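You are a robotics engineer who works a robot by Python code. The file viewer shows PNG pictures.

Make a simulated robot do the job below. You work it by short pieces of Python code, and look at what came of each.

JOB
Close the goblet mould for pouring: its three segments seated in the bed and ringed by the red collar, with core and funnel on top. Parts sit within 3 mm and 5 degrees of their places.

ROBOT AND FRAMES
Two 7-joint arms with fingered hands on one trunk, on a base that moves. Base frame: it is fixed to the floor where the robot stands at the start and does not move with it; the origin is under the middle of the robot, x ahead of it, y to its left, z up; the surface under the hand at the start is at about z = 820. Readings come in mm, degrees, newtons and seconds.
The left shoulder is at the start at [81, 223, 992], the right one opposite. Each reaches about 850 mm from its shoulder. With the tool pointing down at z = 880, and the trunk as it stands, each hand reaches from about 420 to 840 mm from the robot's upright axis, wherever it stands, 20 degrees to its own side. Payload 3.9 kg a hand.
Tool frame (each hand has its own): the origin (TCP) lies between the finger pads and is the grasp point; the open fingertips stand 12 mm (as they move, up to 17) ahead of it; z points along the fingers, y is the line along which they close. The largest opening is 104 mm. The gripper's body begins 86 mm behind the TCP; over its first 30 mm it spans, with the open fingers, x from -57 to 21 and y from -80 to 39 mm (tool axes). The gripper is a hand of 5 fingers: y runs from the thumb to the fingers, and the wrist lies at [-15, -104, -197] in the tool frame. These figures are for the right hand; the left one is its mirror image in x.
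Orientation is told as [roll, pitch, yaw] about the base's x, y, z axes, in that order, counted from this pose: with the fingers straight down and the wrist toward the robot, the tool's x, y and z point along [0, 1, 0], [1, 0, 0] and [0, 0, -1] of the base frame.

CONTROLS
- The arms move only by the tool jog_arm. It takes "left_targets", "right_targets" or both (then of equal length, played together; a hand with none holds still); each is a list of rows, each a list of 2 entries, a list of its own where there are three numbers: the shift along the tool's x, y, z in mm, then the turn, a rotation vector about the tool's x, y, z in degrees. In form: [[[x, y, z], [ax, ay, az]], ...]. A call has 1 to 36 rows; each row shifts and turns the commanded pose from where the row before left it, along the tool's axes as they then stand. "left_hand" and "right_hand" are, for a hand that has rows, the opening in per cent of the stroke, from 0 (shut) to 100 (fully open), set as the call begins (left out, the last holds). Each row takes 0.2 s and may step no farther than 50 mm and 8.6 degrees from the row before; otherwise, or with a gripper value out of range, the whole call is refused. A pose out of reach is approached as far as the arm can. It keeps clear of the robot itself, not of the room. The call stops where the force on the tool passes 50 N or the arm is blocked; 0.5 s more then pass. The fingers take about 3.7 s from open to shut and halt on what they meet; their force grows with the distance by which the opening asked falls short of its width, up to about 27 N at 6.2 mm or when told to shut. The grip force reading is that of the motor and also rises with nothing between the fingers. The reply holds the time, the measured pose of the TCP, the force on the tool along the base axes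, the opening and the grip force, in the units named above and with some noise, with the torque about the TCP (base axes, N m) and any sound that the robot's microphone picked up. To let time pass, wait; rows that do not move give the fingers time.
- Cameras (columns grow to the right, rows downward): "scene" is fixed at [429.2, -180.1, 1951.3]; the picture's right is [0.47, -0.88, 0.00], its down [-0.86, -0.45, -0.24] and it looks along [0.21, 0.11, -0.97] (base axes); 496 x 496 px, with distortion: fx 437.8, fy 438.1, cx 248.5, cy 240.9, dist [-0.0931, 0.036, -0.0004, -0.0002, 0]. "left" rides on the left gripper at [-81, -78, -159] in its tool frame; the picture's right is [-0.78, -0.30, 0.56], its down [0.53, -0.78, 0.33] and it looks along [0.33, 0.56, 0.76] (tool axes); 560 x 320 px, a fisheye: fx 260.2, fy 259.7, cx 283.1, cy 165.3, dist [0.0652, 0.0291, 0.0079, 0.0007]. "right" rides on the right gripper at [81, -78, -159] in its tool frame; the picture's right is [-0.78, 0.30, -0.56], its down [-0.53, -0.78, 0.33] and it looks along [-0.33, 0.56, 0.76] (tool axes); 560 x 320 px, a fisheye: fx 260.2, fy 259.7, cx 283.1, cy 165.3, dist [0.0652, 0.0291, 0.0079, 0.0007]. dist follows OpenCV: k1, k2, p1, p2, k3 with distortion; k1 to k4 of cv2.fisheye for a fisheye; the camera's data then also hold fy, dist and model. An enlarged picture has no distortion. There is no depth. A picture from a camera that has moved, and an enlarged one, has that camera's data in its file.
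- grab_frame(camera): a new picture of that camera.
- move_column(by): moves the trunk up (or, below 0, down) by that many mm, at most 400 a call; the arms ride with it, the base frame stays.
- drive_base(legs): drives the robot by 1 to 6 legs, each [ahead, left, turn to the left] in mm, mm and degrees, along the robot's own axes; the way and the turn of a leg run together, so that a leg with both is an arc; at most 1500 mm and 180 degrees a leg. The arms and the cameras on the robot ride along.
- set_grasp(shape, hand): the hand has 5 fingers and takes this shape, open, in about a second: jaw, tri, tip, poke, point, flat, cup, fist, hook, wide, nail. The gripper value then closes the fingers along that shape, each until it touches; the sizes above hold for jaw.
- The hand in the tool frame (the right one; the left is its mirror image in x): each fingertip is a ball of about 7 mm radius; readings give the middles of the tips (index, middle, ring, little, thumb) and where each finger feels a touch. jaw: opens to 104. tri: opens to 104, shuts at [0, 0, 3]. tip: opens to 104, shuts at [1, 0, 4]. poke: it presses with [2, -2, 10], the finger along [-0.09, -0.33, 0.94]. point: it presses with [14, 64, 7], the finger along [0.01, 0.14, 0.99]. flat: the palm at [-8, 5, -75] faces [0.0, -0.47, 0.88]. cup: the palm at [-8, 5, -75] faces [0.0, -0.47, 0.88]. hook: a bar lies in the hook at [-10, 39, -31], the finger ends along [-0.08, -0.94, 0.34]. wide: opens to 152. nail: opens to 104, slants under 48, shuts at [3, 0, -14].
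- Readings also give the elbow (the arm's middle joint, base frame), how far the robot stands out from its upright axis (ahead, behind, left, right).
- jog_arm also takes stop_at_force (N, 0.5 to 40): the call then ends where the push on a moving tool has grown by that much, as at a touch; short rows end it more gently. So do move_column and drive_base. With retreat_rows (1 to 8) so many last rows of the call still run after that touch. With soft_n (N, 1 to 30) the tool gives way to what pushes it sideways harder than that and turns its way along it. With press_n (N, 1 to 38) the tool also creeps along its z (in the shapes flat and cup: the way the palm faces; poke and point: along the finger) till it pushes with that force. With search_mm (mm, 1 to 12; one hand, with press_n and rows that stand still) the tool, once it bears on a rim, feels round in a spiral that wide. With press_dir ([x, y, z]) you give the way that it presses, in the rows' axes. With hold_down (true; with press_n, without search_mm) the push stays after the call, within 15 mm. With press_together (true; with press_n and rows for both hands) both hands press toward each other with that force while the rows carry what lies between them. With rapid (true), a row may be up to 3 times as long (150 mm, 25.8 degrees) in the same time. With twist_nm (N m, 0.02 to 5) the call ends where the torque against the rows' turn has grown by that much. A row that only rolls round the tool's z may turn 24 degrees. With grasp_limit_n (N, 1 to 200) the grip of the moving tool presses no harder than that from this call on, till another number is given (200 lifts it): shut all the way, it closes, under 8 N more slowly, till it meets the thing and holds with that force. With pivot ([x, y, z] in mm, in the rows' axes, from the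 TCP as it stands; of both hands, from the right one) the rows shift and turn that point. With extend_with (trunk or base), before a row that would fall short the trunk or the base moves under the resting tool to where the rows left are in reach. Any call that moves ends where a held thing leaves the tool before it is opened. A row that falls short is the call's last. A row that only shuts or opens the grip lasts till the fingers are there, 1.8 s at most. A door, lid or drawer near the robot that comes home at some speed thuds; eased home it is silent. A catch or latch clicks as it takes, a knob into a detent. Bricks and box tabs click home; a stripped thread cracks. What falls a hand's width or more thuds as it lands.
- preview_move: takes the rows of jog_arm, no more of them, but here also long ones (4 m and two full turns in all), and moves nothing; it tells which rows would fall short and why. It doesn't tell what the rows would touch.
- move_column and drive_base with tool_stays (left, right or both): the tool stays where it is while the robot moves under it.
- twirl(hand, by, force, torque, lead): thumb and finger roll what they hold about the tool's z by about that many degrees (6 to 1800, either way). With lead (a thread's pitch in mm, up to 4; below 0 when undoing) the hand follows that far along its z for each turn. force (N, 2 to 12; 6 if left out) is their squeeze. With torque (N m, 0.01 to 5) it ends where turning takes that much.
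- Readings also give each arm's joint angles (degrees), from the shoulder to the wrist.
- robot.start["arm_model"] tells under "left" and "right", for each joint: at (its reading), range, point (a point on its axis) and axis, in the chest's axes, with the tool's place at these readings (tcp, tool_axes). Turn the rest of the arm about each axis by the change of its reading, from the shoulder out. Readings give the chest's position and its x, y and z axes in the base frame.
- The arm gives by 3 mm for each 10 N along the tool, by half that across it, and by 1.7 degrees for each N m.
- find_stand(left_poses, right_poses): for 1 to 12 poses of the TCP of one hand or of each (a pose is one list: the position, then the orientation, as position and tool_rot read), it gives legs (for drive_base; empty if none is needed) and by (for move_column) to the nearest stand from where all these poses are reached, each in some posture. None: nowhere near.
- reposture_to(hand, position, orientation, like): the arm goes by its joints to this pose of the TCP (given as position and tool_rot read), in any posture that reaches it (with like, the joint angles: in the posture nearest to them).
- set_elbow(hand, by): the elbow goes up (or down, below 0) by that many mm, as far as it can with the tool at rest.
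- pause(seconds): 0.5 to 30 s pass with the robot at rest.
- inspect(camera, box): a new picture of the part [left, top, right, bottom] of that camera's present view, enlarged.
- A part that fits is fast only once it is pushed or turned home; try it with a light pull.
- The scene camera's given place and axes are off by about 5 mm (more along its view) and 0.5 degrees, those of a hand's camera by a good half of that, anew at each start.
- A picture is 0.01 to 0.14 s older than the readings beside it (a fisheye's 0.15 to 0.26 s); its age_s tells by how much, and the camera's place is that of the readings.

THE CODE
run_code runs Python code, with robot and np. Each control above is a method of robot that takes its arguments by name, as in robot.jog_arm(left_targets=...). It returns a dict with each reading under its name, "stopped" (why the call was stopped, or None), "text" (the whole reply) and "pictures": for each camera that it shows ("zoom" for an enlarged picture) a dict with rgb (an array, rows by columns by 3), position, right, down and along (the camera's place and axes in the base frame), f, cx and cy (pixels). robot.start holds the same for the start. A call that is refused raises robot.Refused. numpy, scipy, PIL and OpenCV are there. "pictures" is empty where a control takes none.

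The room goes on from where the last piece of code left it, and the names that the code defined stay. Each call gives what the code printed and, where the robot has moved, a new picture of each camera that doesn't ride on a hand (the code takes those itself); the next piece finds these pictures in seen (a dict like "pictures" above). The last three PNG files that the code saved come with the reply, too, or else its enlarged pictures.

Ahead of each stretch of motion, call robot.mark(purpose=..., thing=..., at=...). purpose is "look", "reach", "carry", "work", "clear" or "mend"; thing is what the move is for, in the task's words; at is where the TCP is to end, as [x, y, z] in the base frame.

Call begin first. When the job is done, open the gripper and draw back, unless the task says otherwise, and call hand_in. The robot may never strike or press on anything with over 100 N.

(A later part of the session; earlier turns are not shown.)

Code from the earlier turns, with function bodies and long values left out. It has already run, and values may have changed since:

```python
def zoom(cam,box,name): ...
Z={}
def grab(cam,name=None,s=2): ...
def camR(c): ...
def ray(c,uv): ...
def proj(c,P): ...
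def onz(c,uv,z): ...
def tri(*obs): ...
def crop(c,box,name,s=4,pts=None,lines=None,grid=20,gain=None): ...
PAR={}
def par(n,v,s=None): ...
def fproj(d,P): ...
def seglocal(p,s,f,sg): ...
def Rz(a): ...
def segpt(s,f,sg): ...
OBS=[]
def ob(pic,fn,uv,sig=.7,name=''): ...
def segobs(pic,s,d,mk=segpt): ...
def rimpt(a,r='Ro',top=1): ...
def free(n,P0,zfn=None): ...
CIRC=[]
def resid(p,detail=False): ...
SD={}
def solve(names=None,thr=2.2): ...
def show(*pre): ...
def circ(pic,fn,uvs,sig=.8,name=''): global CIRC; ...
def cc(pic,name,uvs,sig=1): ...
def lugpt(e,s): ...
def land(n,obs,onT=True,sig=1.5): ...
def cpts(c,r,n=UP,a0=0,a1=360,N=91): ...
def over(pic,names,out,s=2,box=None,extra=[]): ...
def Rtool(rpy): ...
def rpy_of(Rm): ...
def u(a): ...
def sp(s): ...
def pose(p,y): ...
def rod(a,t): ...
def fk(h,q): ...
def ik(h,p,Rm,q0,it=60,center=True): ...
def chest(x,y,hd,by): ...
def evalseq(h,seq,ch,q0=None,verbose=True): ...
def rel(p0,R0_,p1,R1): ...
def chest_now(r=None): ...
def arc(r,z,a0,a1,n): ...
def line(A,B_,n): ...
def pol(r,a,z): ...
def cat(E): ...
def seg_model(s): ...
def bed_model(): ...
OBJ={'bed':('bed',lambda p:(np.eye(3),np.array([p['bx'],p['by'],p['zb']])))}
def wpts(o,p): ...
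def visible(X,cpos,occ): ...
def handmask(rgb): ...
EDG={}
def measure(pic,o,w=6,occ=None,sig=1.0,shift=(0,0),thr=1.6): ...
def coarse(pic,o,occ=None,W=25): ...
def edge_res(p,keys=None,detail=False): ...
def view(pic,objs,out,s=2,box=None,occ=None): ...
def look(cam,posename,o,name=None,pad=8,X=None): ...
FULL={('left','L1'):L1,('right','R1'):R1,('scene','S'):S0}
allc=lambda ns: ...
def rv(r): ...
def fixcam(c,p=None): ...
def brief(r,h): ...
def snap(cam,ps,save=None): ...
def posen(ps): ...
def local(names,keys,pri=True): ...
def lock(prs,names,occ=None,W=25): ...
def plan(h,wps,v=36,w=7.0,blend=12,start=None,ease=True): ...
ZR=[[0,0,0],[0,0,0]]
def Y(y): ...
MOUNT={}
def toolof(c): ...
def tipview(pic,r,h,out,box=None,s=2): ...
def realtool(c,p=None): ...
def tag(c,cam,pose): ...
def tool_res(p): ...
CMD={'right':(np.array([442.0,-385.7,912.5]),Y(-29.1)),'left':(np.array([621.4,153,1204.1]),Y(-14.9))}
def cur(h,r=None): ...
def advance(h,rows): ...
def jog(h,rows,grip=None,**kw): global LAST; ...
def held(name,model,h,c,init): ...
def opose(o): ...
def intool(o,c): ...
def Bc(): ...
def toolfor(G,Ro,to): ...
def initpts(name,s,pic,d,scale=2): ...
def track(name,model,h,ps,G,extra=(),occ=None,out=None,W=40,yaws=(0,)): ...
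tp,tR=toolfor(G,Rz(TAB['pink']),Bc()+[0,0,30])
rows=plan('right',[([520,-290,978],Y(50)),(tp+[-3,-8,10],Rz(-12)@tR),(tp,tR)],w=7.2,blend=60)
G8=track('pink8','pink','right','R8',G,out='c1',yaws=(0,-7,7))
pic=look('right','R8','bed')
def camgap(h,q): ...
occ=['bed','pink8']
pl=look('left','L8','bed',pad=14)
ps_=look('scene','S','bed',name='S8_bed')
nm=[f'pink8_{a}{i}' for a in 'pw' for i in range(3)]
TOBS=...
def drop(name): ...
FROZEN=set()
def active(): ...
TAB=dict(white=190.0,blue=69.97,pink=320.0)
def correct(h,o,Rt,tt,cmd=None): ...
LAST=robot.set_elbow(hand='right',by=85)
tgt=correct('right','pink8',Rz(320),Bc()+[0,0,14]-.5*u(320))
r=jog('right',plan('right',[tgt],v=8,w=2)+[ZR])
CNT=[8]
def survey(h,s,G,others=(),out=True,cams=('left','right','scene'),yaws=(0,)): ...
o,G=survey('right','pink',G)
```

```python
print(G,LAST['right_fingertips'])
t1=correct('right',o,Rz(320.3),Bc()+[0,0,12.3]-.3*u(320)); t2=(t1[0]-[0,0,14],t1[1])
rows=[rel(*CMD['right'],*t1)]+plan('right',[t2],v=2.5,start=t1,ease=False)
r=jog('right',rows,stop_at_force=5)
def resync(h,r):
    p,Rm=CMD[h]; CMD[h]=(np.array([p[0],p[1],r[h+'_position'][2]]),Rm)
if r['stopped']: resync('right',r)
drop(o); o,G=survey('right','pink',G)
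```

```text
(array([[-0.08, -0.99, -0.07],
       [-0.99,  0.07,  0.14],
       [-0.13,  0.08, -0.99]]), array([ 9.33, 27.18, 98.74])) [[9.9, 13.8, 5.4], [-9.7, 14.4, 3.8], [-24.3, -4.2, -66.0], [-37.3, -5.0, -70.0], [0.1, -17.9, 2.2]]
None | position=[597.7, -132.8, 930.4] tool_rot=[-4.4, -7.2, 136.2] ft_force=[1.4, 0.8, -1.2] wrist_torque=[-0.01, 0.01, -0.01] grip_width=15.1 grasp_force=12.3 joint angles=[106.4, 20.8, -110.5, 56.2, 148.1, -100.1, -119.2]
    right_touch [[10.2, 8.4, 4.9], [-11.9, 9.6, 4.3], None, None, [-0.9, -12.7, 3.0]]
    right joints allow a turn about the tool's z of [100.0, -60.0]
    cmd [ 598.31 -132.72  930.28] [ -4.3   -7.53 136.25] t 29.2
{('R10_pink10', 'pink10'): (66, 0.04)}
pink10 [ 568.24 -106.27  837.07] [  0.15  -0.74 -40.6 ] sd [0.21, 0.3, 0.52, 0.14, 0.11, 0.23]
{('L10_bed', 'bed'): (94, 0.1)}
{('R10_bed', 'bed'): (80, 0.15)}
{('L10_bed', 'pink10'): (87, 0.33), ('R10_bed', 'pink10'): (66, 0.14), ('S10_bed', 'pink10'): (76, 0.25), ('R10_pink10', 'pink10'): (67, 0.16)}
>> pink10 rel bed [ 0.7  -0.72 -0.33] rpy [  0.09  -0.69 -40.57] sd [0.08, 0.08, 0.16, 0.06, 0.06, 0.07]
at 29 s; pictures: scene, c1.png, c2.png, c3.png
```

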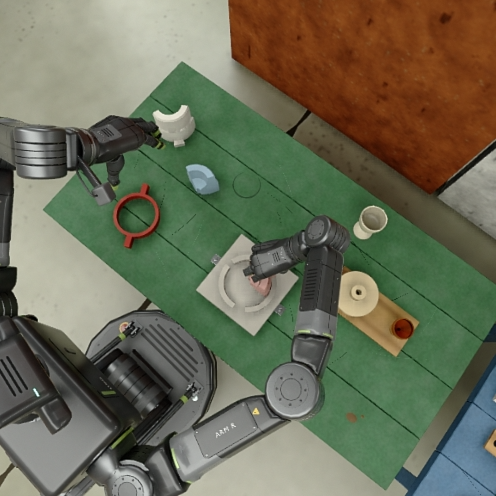

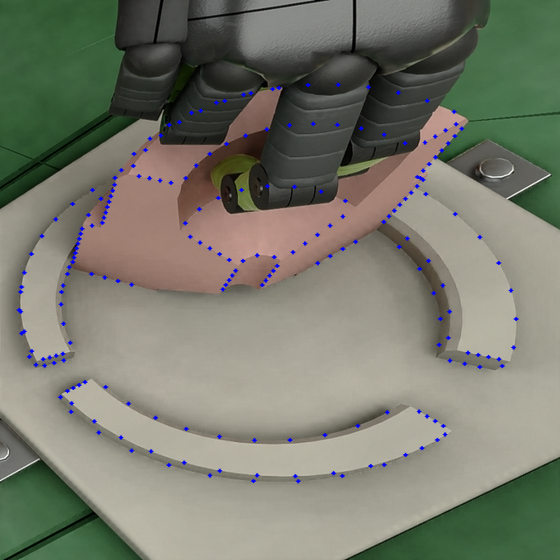

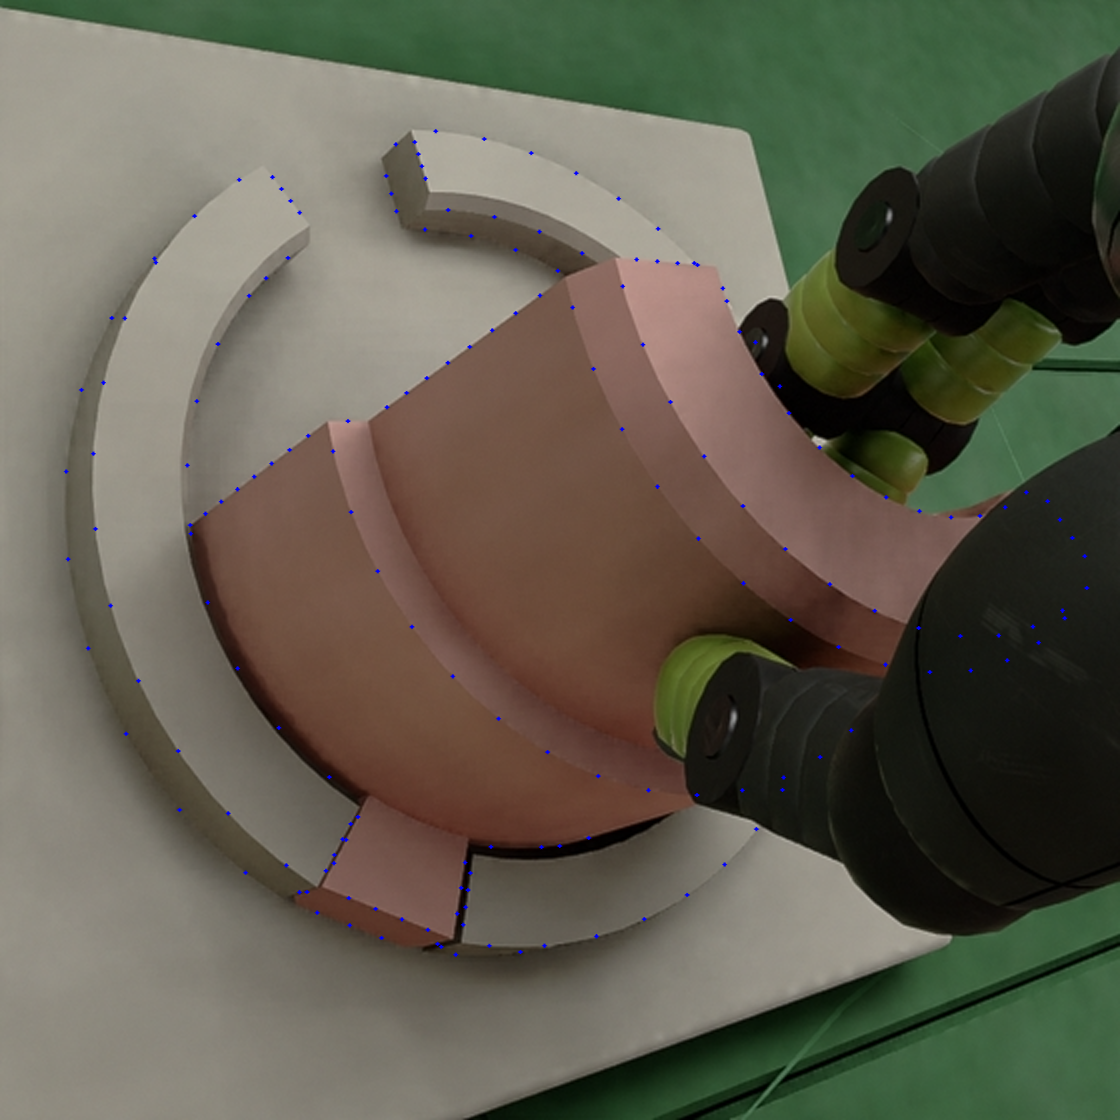

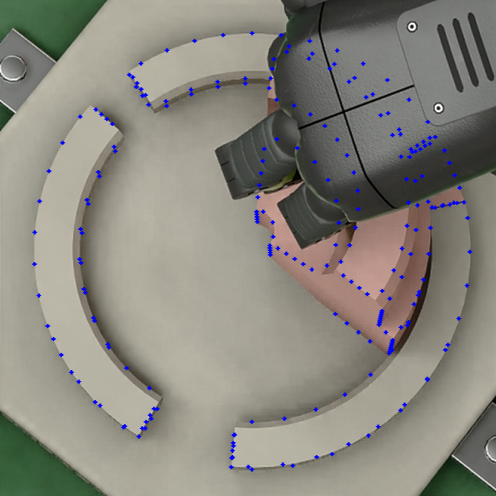

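```python
drop('pink8'); PINK=o
robot.mark(purpose='clear',thing='pink mould segment',at=[598,-133,985])
r=jog('right',[ZR],grip=40)
gb=sp('blue')+42.5*u(PAR['blue_ph'])+[0,0,PAR['H']-14.5]; print(gb)
p,Rm=CMD['right']
rowsR=plan('right',[(p+[0,0,55],Rm),([660,-30,1000],Y(70)),(gb+[-8,-8,66],Y(14)),(gb+[0,0,42],Y(PAR['blue_ph']))],v=26,w=7.8,blend=20)
def planN(h,wps,n,**kw):
    for s in np.arange(1,.05,-.01):
        rows=plan(h,wps,v=45*s,w=8*s,**kw)
        if len(rows)>=n: break
    assert len(rows)<=n+1, len(rows)
    return rows
rowsL=planN('left',[([690,400,1150],Y(10))],12); rowsL+=[ZR]*(len(rowsR)-len(rowsL)); print(len(rowsR))
print(robot.preview_move(right_targets=rowsR,left_targets=rowsL)['text'])
```

```text
None | position=[597.5, -132.7, 929.5] tool_rot=[-4.4, -7.1, 136.2] ft_force=[0.5, 0.7, -0.2] wrist_torque=[0.0, -0.01, 0.01] grip_width=42.5 grasp_force=0.0 joint angles=[106.4, 20.9, -110.5, 56.4, 148.0, -100.0, -119.2]
    left_mean force [-0.03, 0.05, -0.17]
    right_mean force [0.12, 0.29, -0.18]
    right joints allow a turn about the tool's z of [100.0, -60.0]
    cmd [ 598.31 -132.72  930.28] [ -4.3   -7.53 136.25] t 31.0
[759.16 129.27 916.19]
21
every row is in reach
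left fingertips at the last pose, as now bent (base frame): [[748.0, 406.0, 1147.0], [746.0, 423.0, 1146.0], [744.0, 440.0, 1150.0], [739.0, 454.0, 1169.0], [632.0, 392.0, 1148.0]]
right fingertips at the last pose, as now bent (base frame): [[786.0, 141.0, 953.0], [788.0, 124.0, 953.0], [757.0, 103.0, 1013.0], [757.0, 91.0, 1020.0], [731.0, 124.0, 954.0]]
at 31 s; pictures: scene
```

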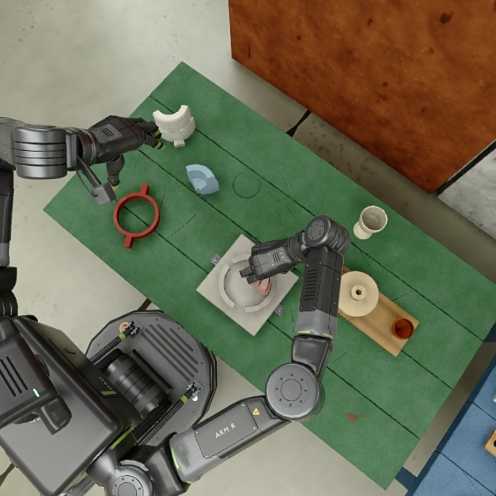

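```python
def jog2(rl,rr,gl=None,gr=None,**kw):
    global LAST
    n=max(len(rl),len(rr)); rl=rl+[ZR]*(n-len(rl)); rr=rr+[ZR]*(n-len(rr)); a={}
    if gl is not None: a['left_hand']=gl
    if gr is not None: a['right_hand']=gr
    LAST=robot.jog_arm(left_targets=rl,right_targets=rr,**a,**kw)
    for h,rows in(('left',rl),('right',rr)):
        advance(h,rows); print(h,LAST['stopped'],*[f"{k}={LAST.get(h+'_'+k)}" for k in('position','tool_rot','ft_force','grip_width','grasp_force','joint angles','touch')]); print('    cmd',CMD[h][0],rpy_of(CMD[h][1]))
    return LAST
def trace(h,rows):
    p,Rm=CMD[h]
    for t,w in rows:
        p=p+Rm@t; Rm=Rm@rv(w); print(p.round(1),rpy_of(Rm).round(1))
rowsR=plan('right',[(p+[0,0,55],Rm),([660,-30,1000],Y(70)),(gb+[0,0,64],Y(PAR['blue_ph'])),(gb,Y(PAR['blue_ph']))],v=24,w=7.8,blend=18)
trace('right',rowsR)
robot.mark(purpose='reach',thing='blue mould segment',at=[float(x) for x in gb])
r=jog2(rowsL,rowsR+[ZR])
CNT[0]=11; snap('right','R11','c3'); pic=look('right','R11','blue'); lock([(pic,'blue')],posen('R11')); show('R11'); view(pic,['blue'],'c1')
p,Rm=realtool(Z[pic]); print(p,'target in tool',Rm.T@(gb-p))
nm=held('pinkB','pink','right',None,OBJ[PINK][1](PAR)); drop(PINK)
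pic=look('scene','S','bed',name='S11'); lock([(pic,'pinkB')],['pinkB_p0','pinkB_p1','pinkB_w0','pinkB_w1','pinkB_w2'],['bed','pinkB'],W=8); print(opose('pinkB')[0]-Bc(),opose('pinkB')[1]); view(pic,['pinkB'],'c2',occ=['bed','pinkB'])
```

```text
[ 598.3 -132.7  939.4] [ -4.3  -7.5 136.3]
[ 598.4 -132.5  956.3] [ -4.3  -7.5 136.3]
[ 599.7 -130.3  975.3] [ -4.3  -7.5 136.3]
[ 604.  -123.2  985. ] [ -3.6  -7.1 130.6]
[ 610.5 -112.4  988.1] [ -2.8  -6.5 123.1]
[ 617.4 -100.9  989.8] [ -2.   -5.8 115.6]
[624.3 -89.4 991.5] [ -1.4  -5.  108.2]
[631.3 -77.9 993.1] [ -0.9  -4.1 100.7]
[638.2 -66.3 994.8] [-0.5 -3.2 93.3]
[645.1 -54.8 996.4] [-0.2 -2.2 85.9]
[652.2 -43.  998. ] [-0.  -1.2 78.5]
[660.2 -29.8 998.8] [ 0.  -0.2 71.1]
[670.6 -13.  997.7] [ 0.   0.  63.6]
[682.4   5.9 995.5] [ 0.   0.  56.2]
[694.4  25.3 993.1] [ 0.   0.  48.7]
[706.5  44.7 990.7] [ 0.   0.  41.2]
[718.6  64.1 988.3] [ 0.   0.  33.8]
[730.6  83.4 985.9] [-0.   0.  26.3]
[742.5 102.6 983.2] [-0.   0.  18.8]
[752.8 119.  977.7] [-0.   0.  11.4]
[758.  127.5 963.7] [-0.   0.   8.7]
[759.1 129.2 942.5] [-0.   0.   8.7]
[759.2 129.3 925.4] [-0.   0.   8.7]
[759.2 129.3 916.2] [-0.   0.   8.7]
left None position=[689.7, 401.0, 1148.8] tool_rot=[-0.1, 0.3, 9.9] ft_force=[0.0, 0.2, 0.2] grip_width=103.9 grasp_force=0.1 joint angles=[124.2, 70.6, -77.4, 101.2, 76.5, -104.3, 48.2] touch=None
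    cmd [ 690.  400. 1150.] [ 0.  0. 10.]
right None position=[760.2, 129.5, 915.3] tool_rot=[0.0, -0.1, 8.7] ft_force=[0.1, -0.1, -0.5] grip_width=42.5 grasp_force=0.1 joint angles=[110.6, -12.5, -114.0, 56.4, 88.0, -49.9, 52.9] touch=None
    cmd [759.16 129.27 916.19] [-0.    0.    8.66]
{('R11_blue', 'blue'): (75, 0.12)}
R11_t0=-1.42(0.24), R11_r0=0.01(0.07), R11_t1=2.19(0.22), R11_r1=-0.10(0.07), R11_t2=-0.25(0.32), R11_r2=0.06(0.08)
[757.47 129.66 915.55] target in tool [-0.64  1.61 -0.63]
{('S11', 'pinkB'): (115, 0.09)}
[ 0.23 -0.79 -0.33] [ -0.07   0.01 -40.54]
at 37 s; pictures: scene, c3.png, c1.png, c2.png
```

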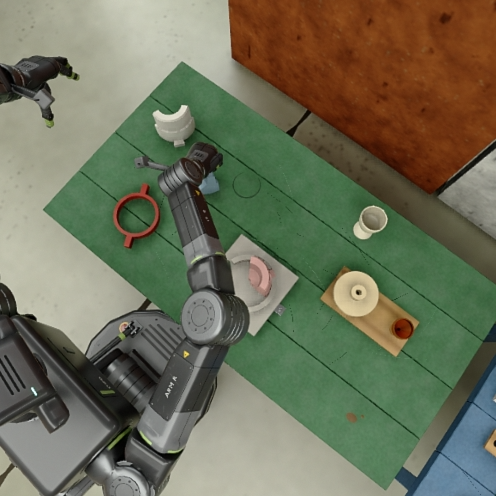

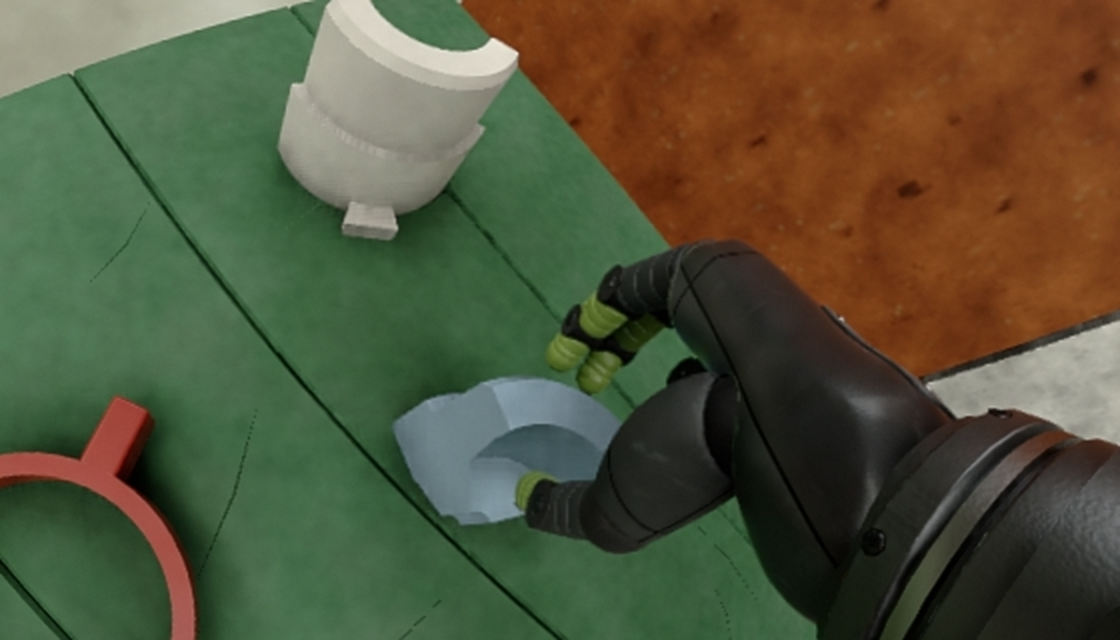

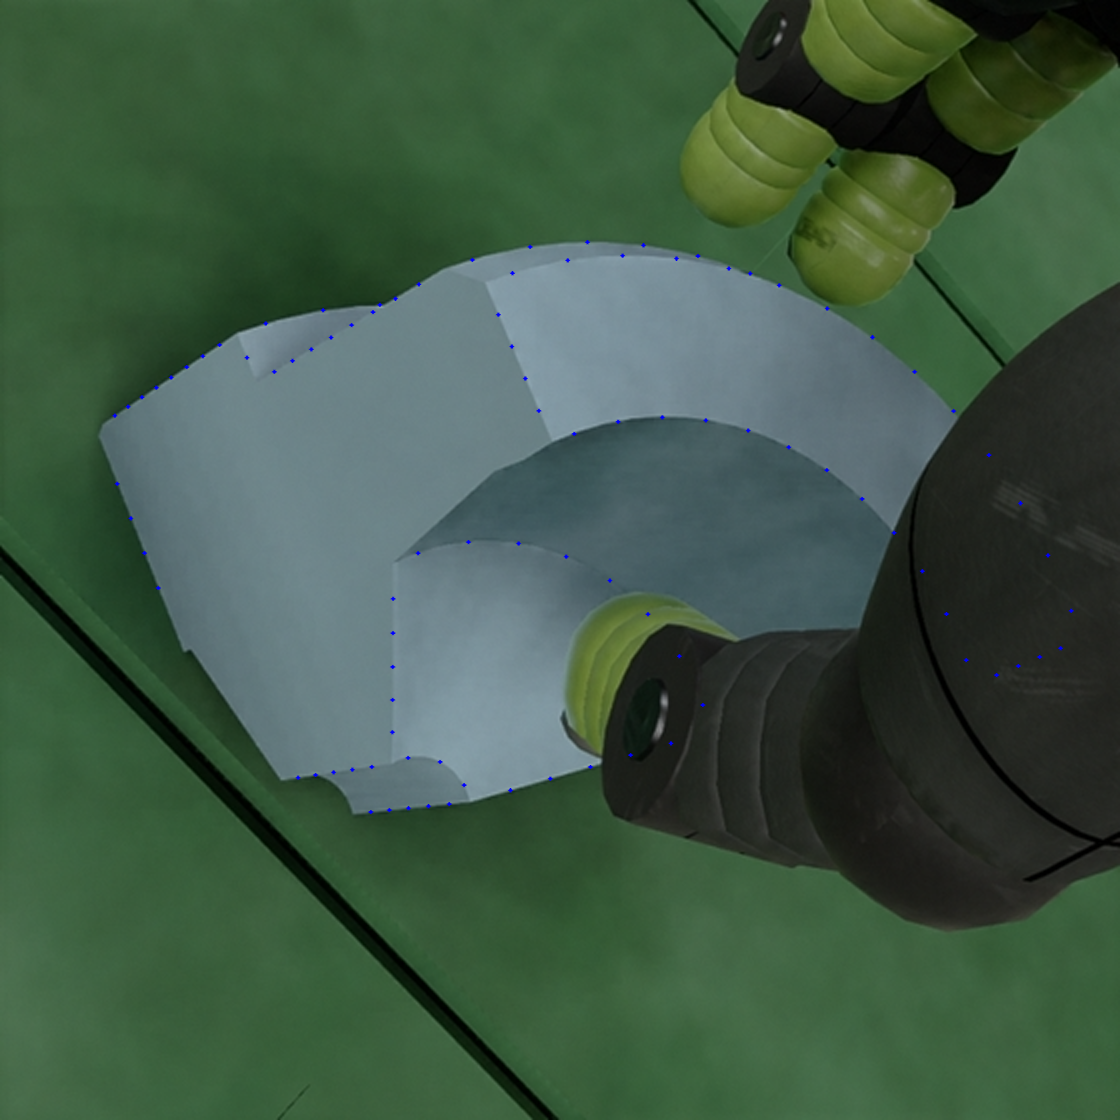

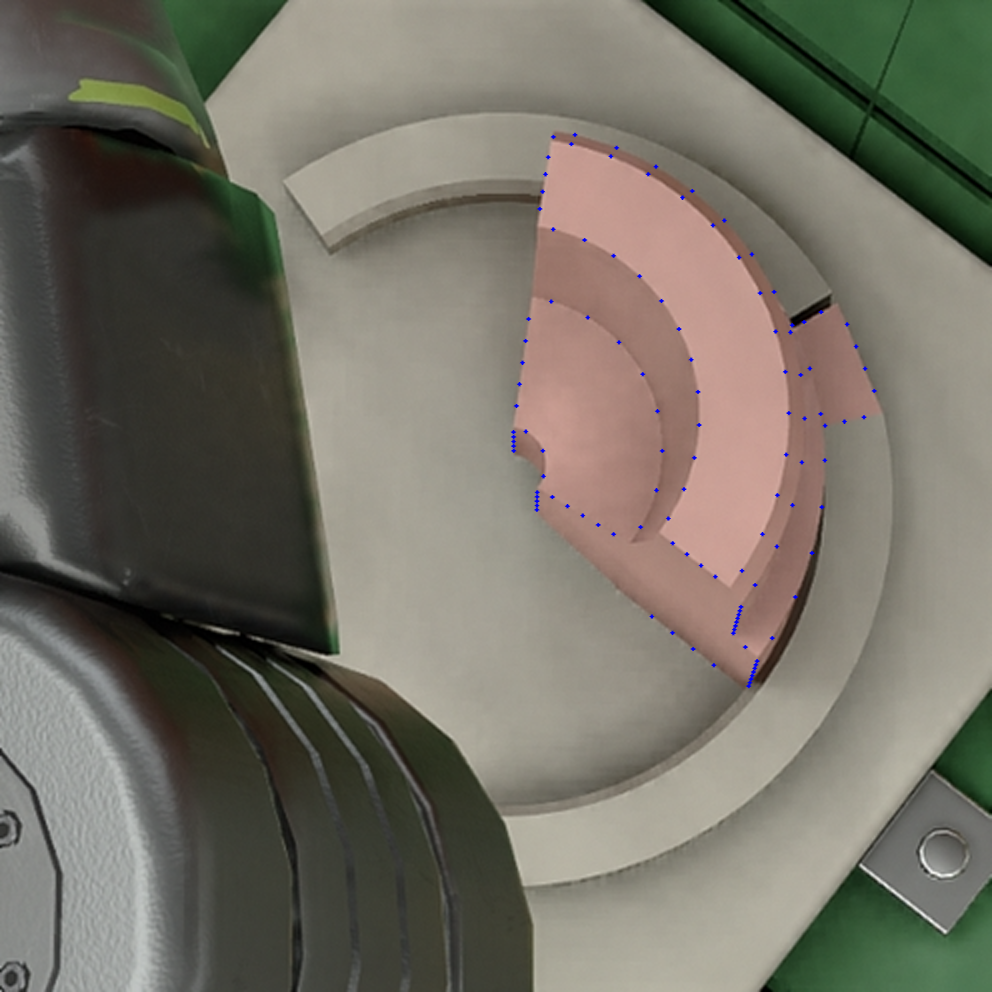

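```python
pw=look('right','R11','white'); look('right','R11','col',X=allc(['col_o','col_ob']),pad=30)
lock([(pw,'white'),('R11_blue','blue')],posen('R11'))
TOBS+=[('right','R11',CMD['right'][0].copy(),.6),('right','R11',LAST['right_position'],1)]
r=jog('right',[[[-.4,1.5,0],[0,0,0]],ZR,ZR,ZR],grip=0,grasp_limit_n=11)
if r['right_grasp_force']<9: r=jog('right',[ZR]*3)
print(r['right_fingertips'])
```

```text
{('R11_white', 'white'): (95, 0.1), ('R11_blue', 'blue'): (75, 0.12)}
None | position=[761.4, 129.3, 916.2] tool_rot=[0.0, -0.1, 8.7] ft_force=[0.3, 0.2, 1.3] wrist_torque=[-0.04, -0.04, 0.01] grip_width=13.4 grasp_force=10.5 joint angles=[109.7, -12.3, -112.2, 55.9, 86.4, -51.0, 52.3]
    left_mean force [0.04, 0.09, -0.05]
    right_mean force [0.41, -0.08, 0.52]
    right_touch [[8.8, 6.5, 3.9], [-8.4, 5.6, 3.8], None, None, [0.5, -12.9, 3.9]]
    right joints allow a turn about the tool's z of [20.0, -60.0]
    cmd [760.7  129.1  916.19] [-0.    0.    8.66] t 39.0
[[7.5, 11.1, 4.3], [-8.8, 11.5, 4.0], [-24.1, -7.1, -59.9], [-35.6, -7.3, -65.8], [-0.1, -18.3, 2.9]]
at 39 s; pictures: scene, 129_zoom.png, 130_zoom.png
```

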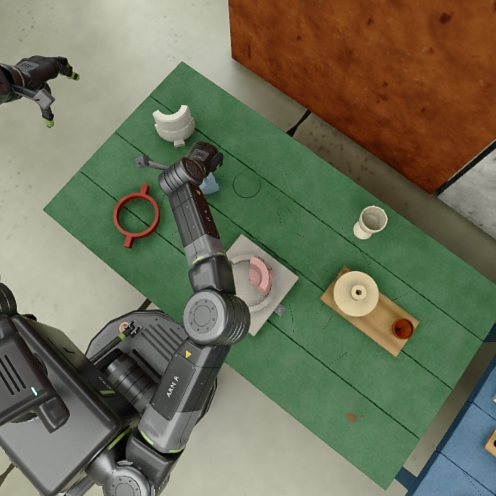

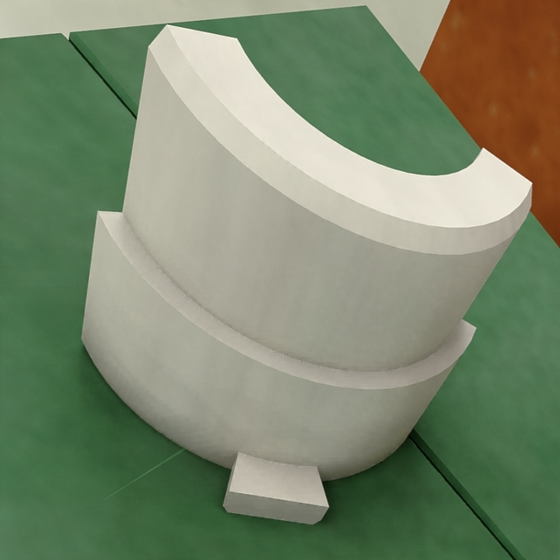

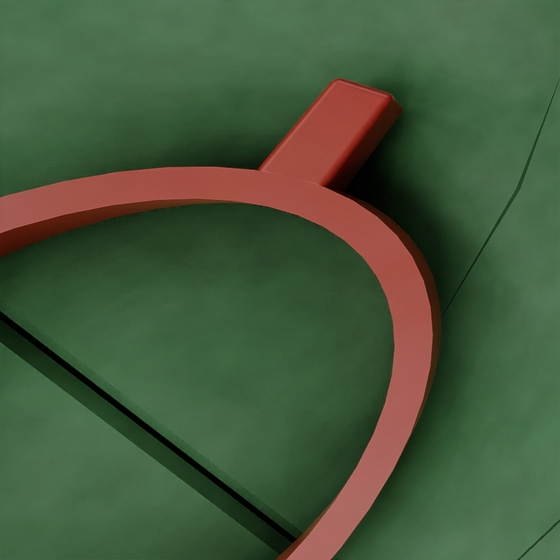

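```python
snap('right','R12'); G=track('blue12','blue','right','R12',intool('blue',FULL[('right','R12')])); print(G); drop('blue12'); CNT[0]=12
tp,tR=toolfor(G,Rz(70),Bc())
robot.mark(purpose='carry',thing='blue mould segment',at=[float(x) for x in tp])
hv=tp+20*u(110)+[0,0,28]
p,Rm=CMD['right']
rows=plan('right',[(p+[0,0,54],Rm),(hv+45*u(75)+[0,0,8],Rz(-6)@tR),(hv,tR)],v=22,w=7,blend=16)
r=jog('right',rows+[ZR]); print(r['right_fingertips'])
o,G=survey('right','blue',G,others=['pinkB'],cams=('right','scene'),yaws=(0,-6,6)); print(G)
```

```text
{('R12_blue12', 'blue12'): (71, 0.06)}
blue12 [720.18 121.91 820.39] [-0.14 -1.06  8.66] sd [0.11, 0.13, 0.32, 0.08, 0.09, 0.16]
(array([[-0.  ,  1.  ,  0.  ],
       [ 1.  ,  0.  , -0.01],
       [-0.01,  0.  , -1.  ]]), array([  0.32, -42.77,  96.21]))
None | position=[576.0, -46.4, 960.2] tool_rot=[0.0, 0.7, 70.1] ft_force=[-0.3, 0.0, -2.2] wrist_torque=[0.0, -0.01, 0.0] grip_width=12.6 grasp_force=11.2 joint angles=[97.0, 36.4, -81.5, 100.1, 106.1, -65.0, -23.0]
    right_touch [[8.6, 6.3, 4.1], [-9.4, 5.0, 4.6], None, None, [1.0, -13.6, 4.1]]
    right joints allow a turn about the tool's z of [210.0, -150.0]
    cmd [576.76 -45.49 960.28] [ 0.04  0.81 70.2 ] t 43.0
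[[9.8, 11.0, 3.8], [-9.2, 9.8, 4.0], [-25.3, -3.7, -64.5], [-36.8, -4.5, -71.8], [1.1, -19.6, 2.3]]
{('R13_blue13', 'blue13'): (68, 0.05)}
blue13 [560.31 -85.73 863.81] [-1.14 -1.46 66.22] sd [0.15, 0.09, 0.31, 0.08, 0.09, 0.17]
{('R13_bed', 'bed'): (50, 0.2)}
{('R13_bed', 'blue13'): (58, 0.09), ('S13_bed', 'blue13'): (35, 1.51), ('R13_blue13', 'blue13'): (68, 0.1)}
>> blue13 rel bed [-7.65 20.17 27.11] rpy [-1.23 -1.46 66.2 ] sd [0.13, 0.1, 0.52, 0.09, 0.09, 0.14]
(array([[-0.07,  1.  ,  0.02],
       [ 1.  ,  0.07, -0.04],
       [-0.04,  0.02, -1.  ]]), array([  1.22, -41.17,  97.45]))
at 43 s; pictures: scene, c1.png, c2.png
```

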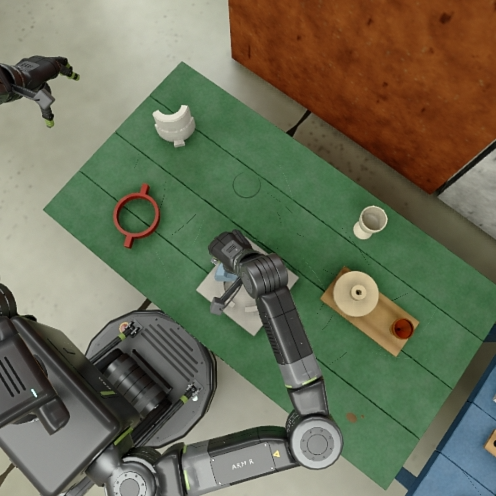

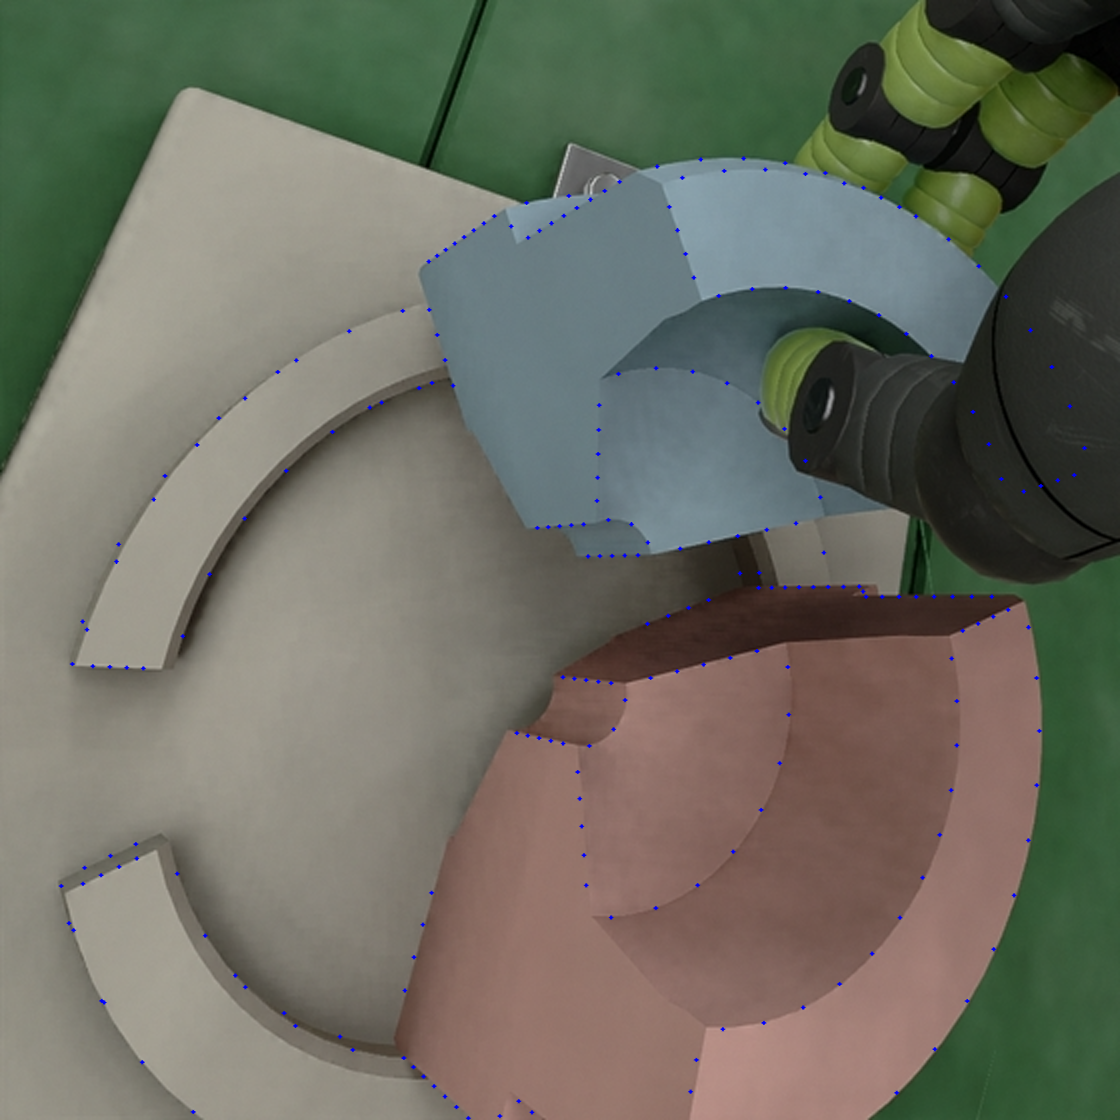

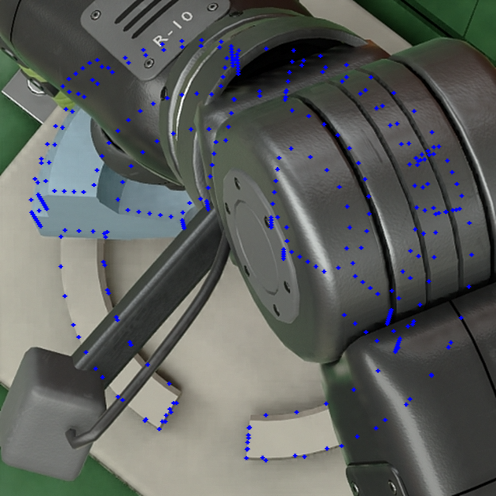

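```python
tgt=correct('right',o,Rz(70),Bc()+[0,0,14.5]+2*u(115))
r=jog('right',plan('right',[tgt],v=7,w=2)+[ZR]); print(r['right_fingertips'])
drop(o); o,G=survey('right','blue',G,others=['pinkB'],cams=('right',)); print(G)
def refine(o,others,h):
    k=CNT[0]; ps=f'{h[0].upper()}{k}'; pic=ps+'_bed'; occ=['bed',o,*others]; nm=[f'{o}_{a}{i}' for a in 'pw' for i in range(3)]+posen(ps)
    for q in others: nm+=[q+'_p0',q+'_p1',q+'_w2']
    lock([(pic,q) for q in occ]+[(f'{ps}_{o}',o)],nm,occ,W=6)
    for q in [o,*others]: print('>>',q,opose(q)[0]-Bc(),opose(q)[1])
refine(o,['pinkB'],'right')
```

```text
None | position=[581.2, -61.5, 946.7] tool_rot=[1.1, 2.2, 73.9] ft_force=[0.7, 0.0, -3.0] wrist_torque=[-0.03, -0.01, 0.04] grip_width=12.7 grasp_force=11.1 joint angles=[95.2, 35.6, -81.3, 95.7, 108.3, -68.3, -30.5]
    right_touch [[8.4, 6.0, 4.5], [-8.8, 4.9, 3.4], None, None, [0.3, -13.3, 3.4]]
    right joints allow a turn about the tool's z of [220.0, -140.0]
    cmd [583.63 -61.26 946.55] [ 1.37  2.18 74.05] t 44.2
[[9.8, 11.0, 3.8], [-9.2, 9.8, 4.0], [-25.3, -3.7, -64.5], [-36.8, -4.5, -71.8], [1.1, -19.6, 2.3]]
{('R14_blue14', 'blue14'): (57, 0.08)}
blue14 [ 566.97 -103.29  851.25] [ 0.38  0.12 70.81] sd [0.17, 0.14, 0.47, 0.09, 0.1, 0.18]
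{('R14_bed', 'bed'): (53, 0.15)}
{('R14_bed', 'blue14'): (57, 0.08), ('R14_blue14', 'blue14'): (57, 0.08)}
>> blue14 rel bed [-2.71  2.53 14.94] rpy [ 0.44  0.14 70.77] sd [0.15, 0.13, 0.57, 0.12, 0.12, 0.16]
(array([[-0.05,  1.  ,  0.01],
       [ 1.  ,  0.05, -0.04],
       [-0.04,  0.01, -1.  ]]), array([  1.17, -41.31,  97.4 ]))
{('R14_bed', 'bed'): (54, 0.17), ('R14_bed', 'blue14'): (57, 0.08), ('R14_bed', 'pinkB'): (79, 0.1), ('R14_blue14', 'blue14'): (57, 0.08)}
>> blue14 [-2.71  2.53 14.94] [ 0.4   0.11 70.78]
>> pinkB [ 0.32 -0.77 -0.33] [ -0.07   0.01 -40.42]
at 44 s; pictures: scene, c1.png
```

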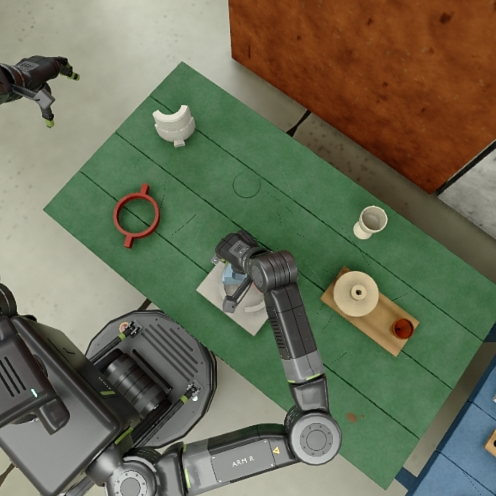

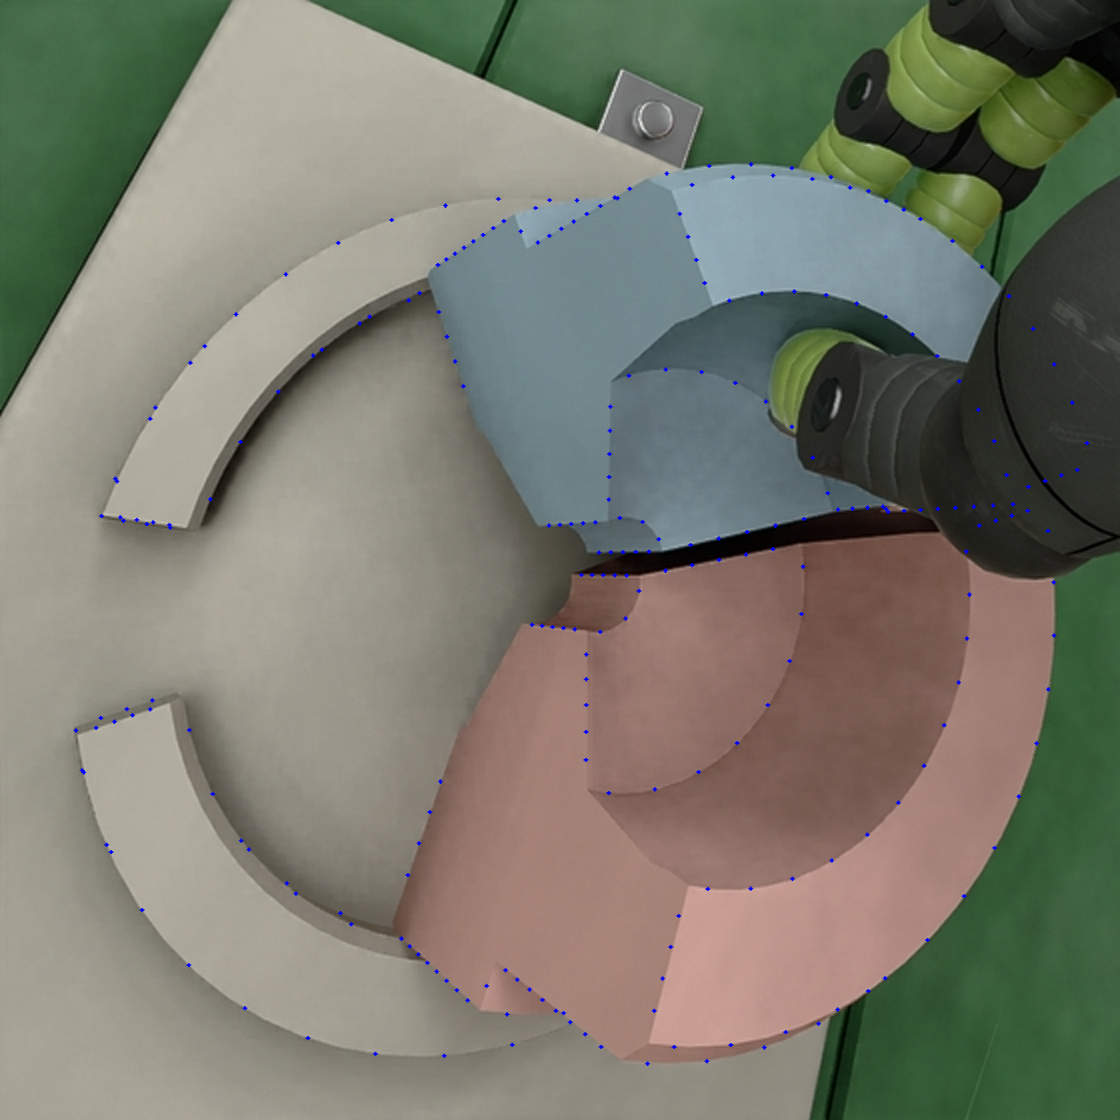

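```python
tgt=correct('right',o,Rz(70),Bc()+[0,0,12.5]+.4*u(90))
r=jog('right',[rel(*CMD['right'],*tgt),ZR])
drop(o); o,G=survey('right','blue',G,others=['pinkB'],cams=('right',),out=False); refine(o,['pinkB'],'right')
def taberr(o,s):
    Ro,to=OBJ[o][1](PAR); q=to+Ro@[66,0,0]-Bc(); return q@u(TAB[s])-66,q@u(TAB[s]+90)
print('tab radial, tangential',taberr(o,'blue'))
```

```text
None | position=[584.6, -64.6, 943.7] tool_rot=[1.2, 2.2, 73.3] ft_force=[-0.6, 0.6, -1.5] wrist_torque=[0.06, -0.02, 0.01] grip_width=12.4 grasp_force=11.2 joint angles=[95.0, 35.7, -81.4, 95.0, 108.2, -68.2, -30.8]
    right_touch [[9.4, 6.3, 4.0], [-8.8, 5.5, 3.9], None, None, [-0.1, -13.1, 3.5]]
    right joints allow a turn about the tool's z of [210.0, -140.0]
    cmd [586.23 -63.59 944.22] [ 0.96  2.1  73.26] t 44.8
{('R15_blue15', 'blue15'): (65, 0.07)}
blue15 [ 569.73 -107.23  849.18] [ 1.15  0.16 71.71] sd [0.14, 0.1, 0.34, 0.08, 0.09, 0.16]
{('R15_bed', 'bed'): (51, 0.42)}
{('R15_bed', 'blue15'): (62, 0.08), ('R15_blue15', 'blue15'): (68, 0.09)}
>> blue15 rel bed [-1.68  0.32 12.47] rpy [ 1.3   0.14 71.97] sd [0.14, 0.11, 0.52, 0.12, 0.12, 0.15]
{('R15_bed', 'bed'): (51, 0.36), ('R15_bed', 'blue15'): (62, 0.08), ('R15_bed', 'pinkB'): (80, 0.07), ('R15_blue15', 'blue15'): (67, 0.09)}
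>> blue15 [-1.69  0.34 12.69] [ 1.28  0.11 71.96]
>> pinkB [ 0.4  -0.96 -0.33] [ -0.07   0.01 -40.73]
tab radial, tangential (np.float64(-0.2985031675850678), np.float64(3.997097518708183))
at 45 s; pictures: scene, 148_zoom.png, 149_zoom.png
```

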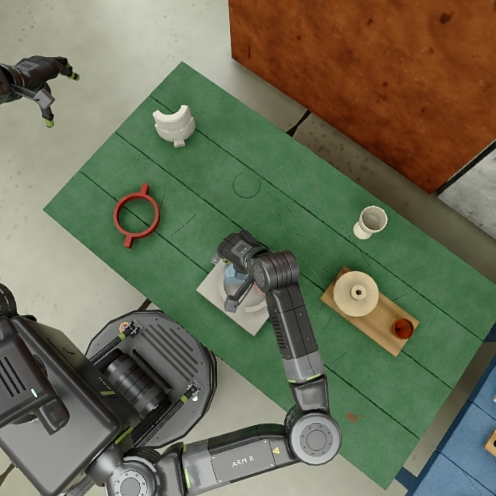

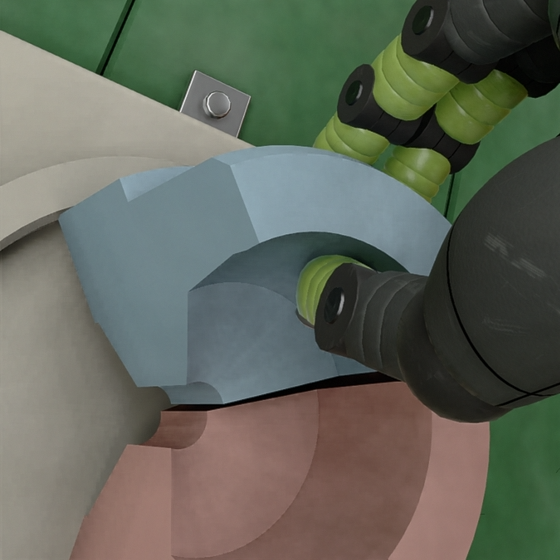

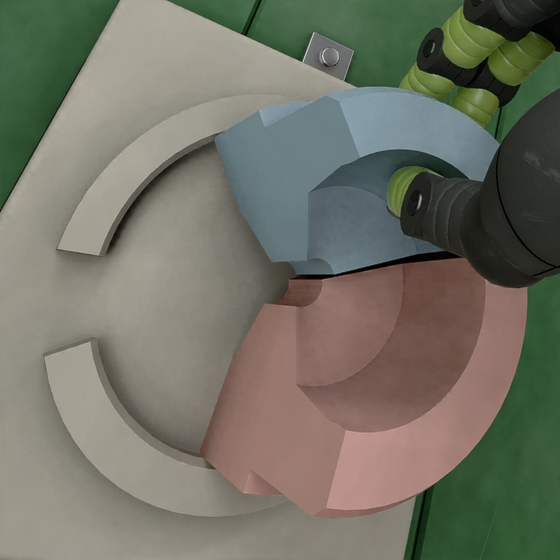

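```python
LAST=robot.pause(seconds=.6); brief(LAST,'right')
drop(o); o,G=survey('right','blue',G,others=['pinkB'],cams=('right',),out=True); refine(o,['pinkB'],'right'); print('tab',taberr(o,'blue')); print(G)
```

```text
None | position=[584.5, -64.5, 943.7] tool_rot=[1.2, 2.3, 73.3] ft_force=[0.8, 0.0, -1.2] wrist_torque=[0.06, 0.0, -0.03] grip_width=12.4 grasp_force=10.6 joint angles=[95.0, 35.7, -81.4, 95.0, 108.2, -68.3, -30.7]
    left_mean force [0.04, 0.0, 0.14]
    right_mean force [0.03, -0.16, -1.18]
    right_touch [[9.6, 6.0, 4.1], [-9.0, 5.6, 4.2], None, None, [0.8, -14.4, 3.7]]
{('R16_blue16', 'blue16'): (68, 0.08)}
blue16 [ 569.1  -106.15  848.76] [ 1.96 -0.32 72.19] sd [0.14, 0.09, 0.34, 0.08, 0.09, 0.16]
{('R16_bed', 'bed'): (56, 0.09)}
{('R16_bed', 'blue16'): (65, 0.06), ('R16_blue16', 'blue16'): (68, 0.08)}
>> blue16 rel bed [-0.68 -0.41 11.35] rpy [ 2.03 -0.3  72.22] sd [0.14, 0.1, 0.46, 0.12, 0.12, 0.15]
{('R16_bed', 'bed'): (55, 0.09), ('R16_bed', 'blue16'): (65, 0.07), ('R16_bed', 'pinkB'): (78, 0.09), ('R16_blue16', 'blue16'): (68, 0.09)}
>> blue16 [-0.68 -0.41 11.31] [ 2.07 -0.35 72.21]
>> pinkB [ 0.4  -0.77 -0.33] [ -0.07   0.01 -40.58]
tab (np.float64(-0.6721916841821667), np.float64(3.075420384823604))
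(array([[-0.02,  1.  , -0.01],
       [ 1.  ,  0.02, -0.05],
       [-0.05, -0.01, -1.  ]]), array([  1.9 , -40.5 ,  97.73]))
at 45 s; pictures: scene, c1.png
```

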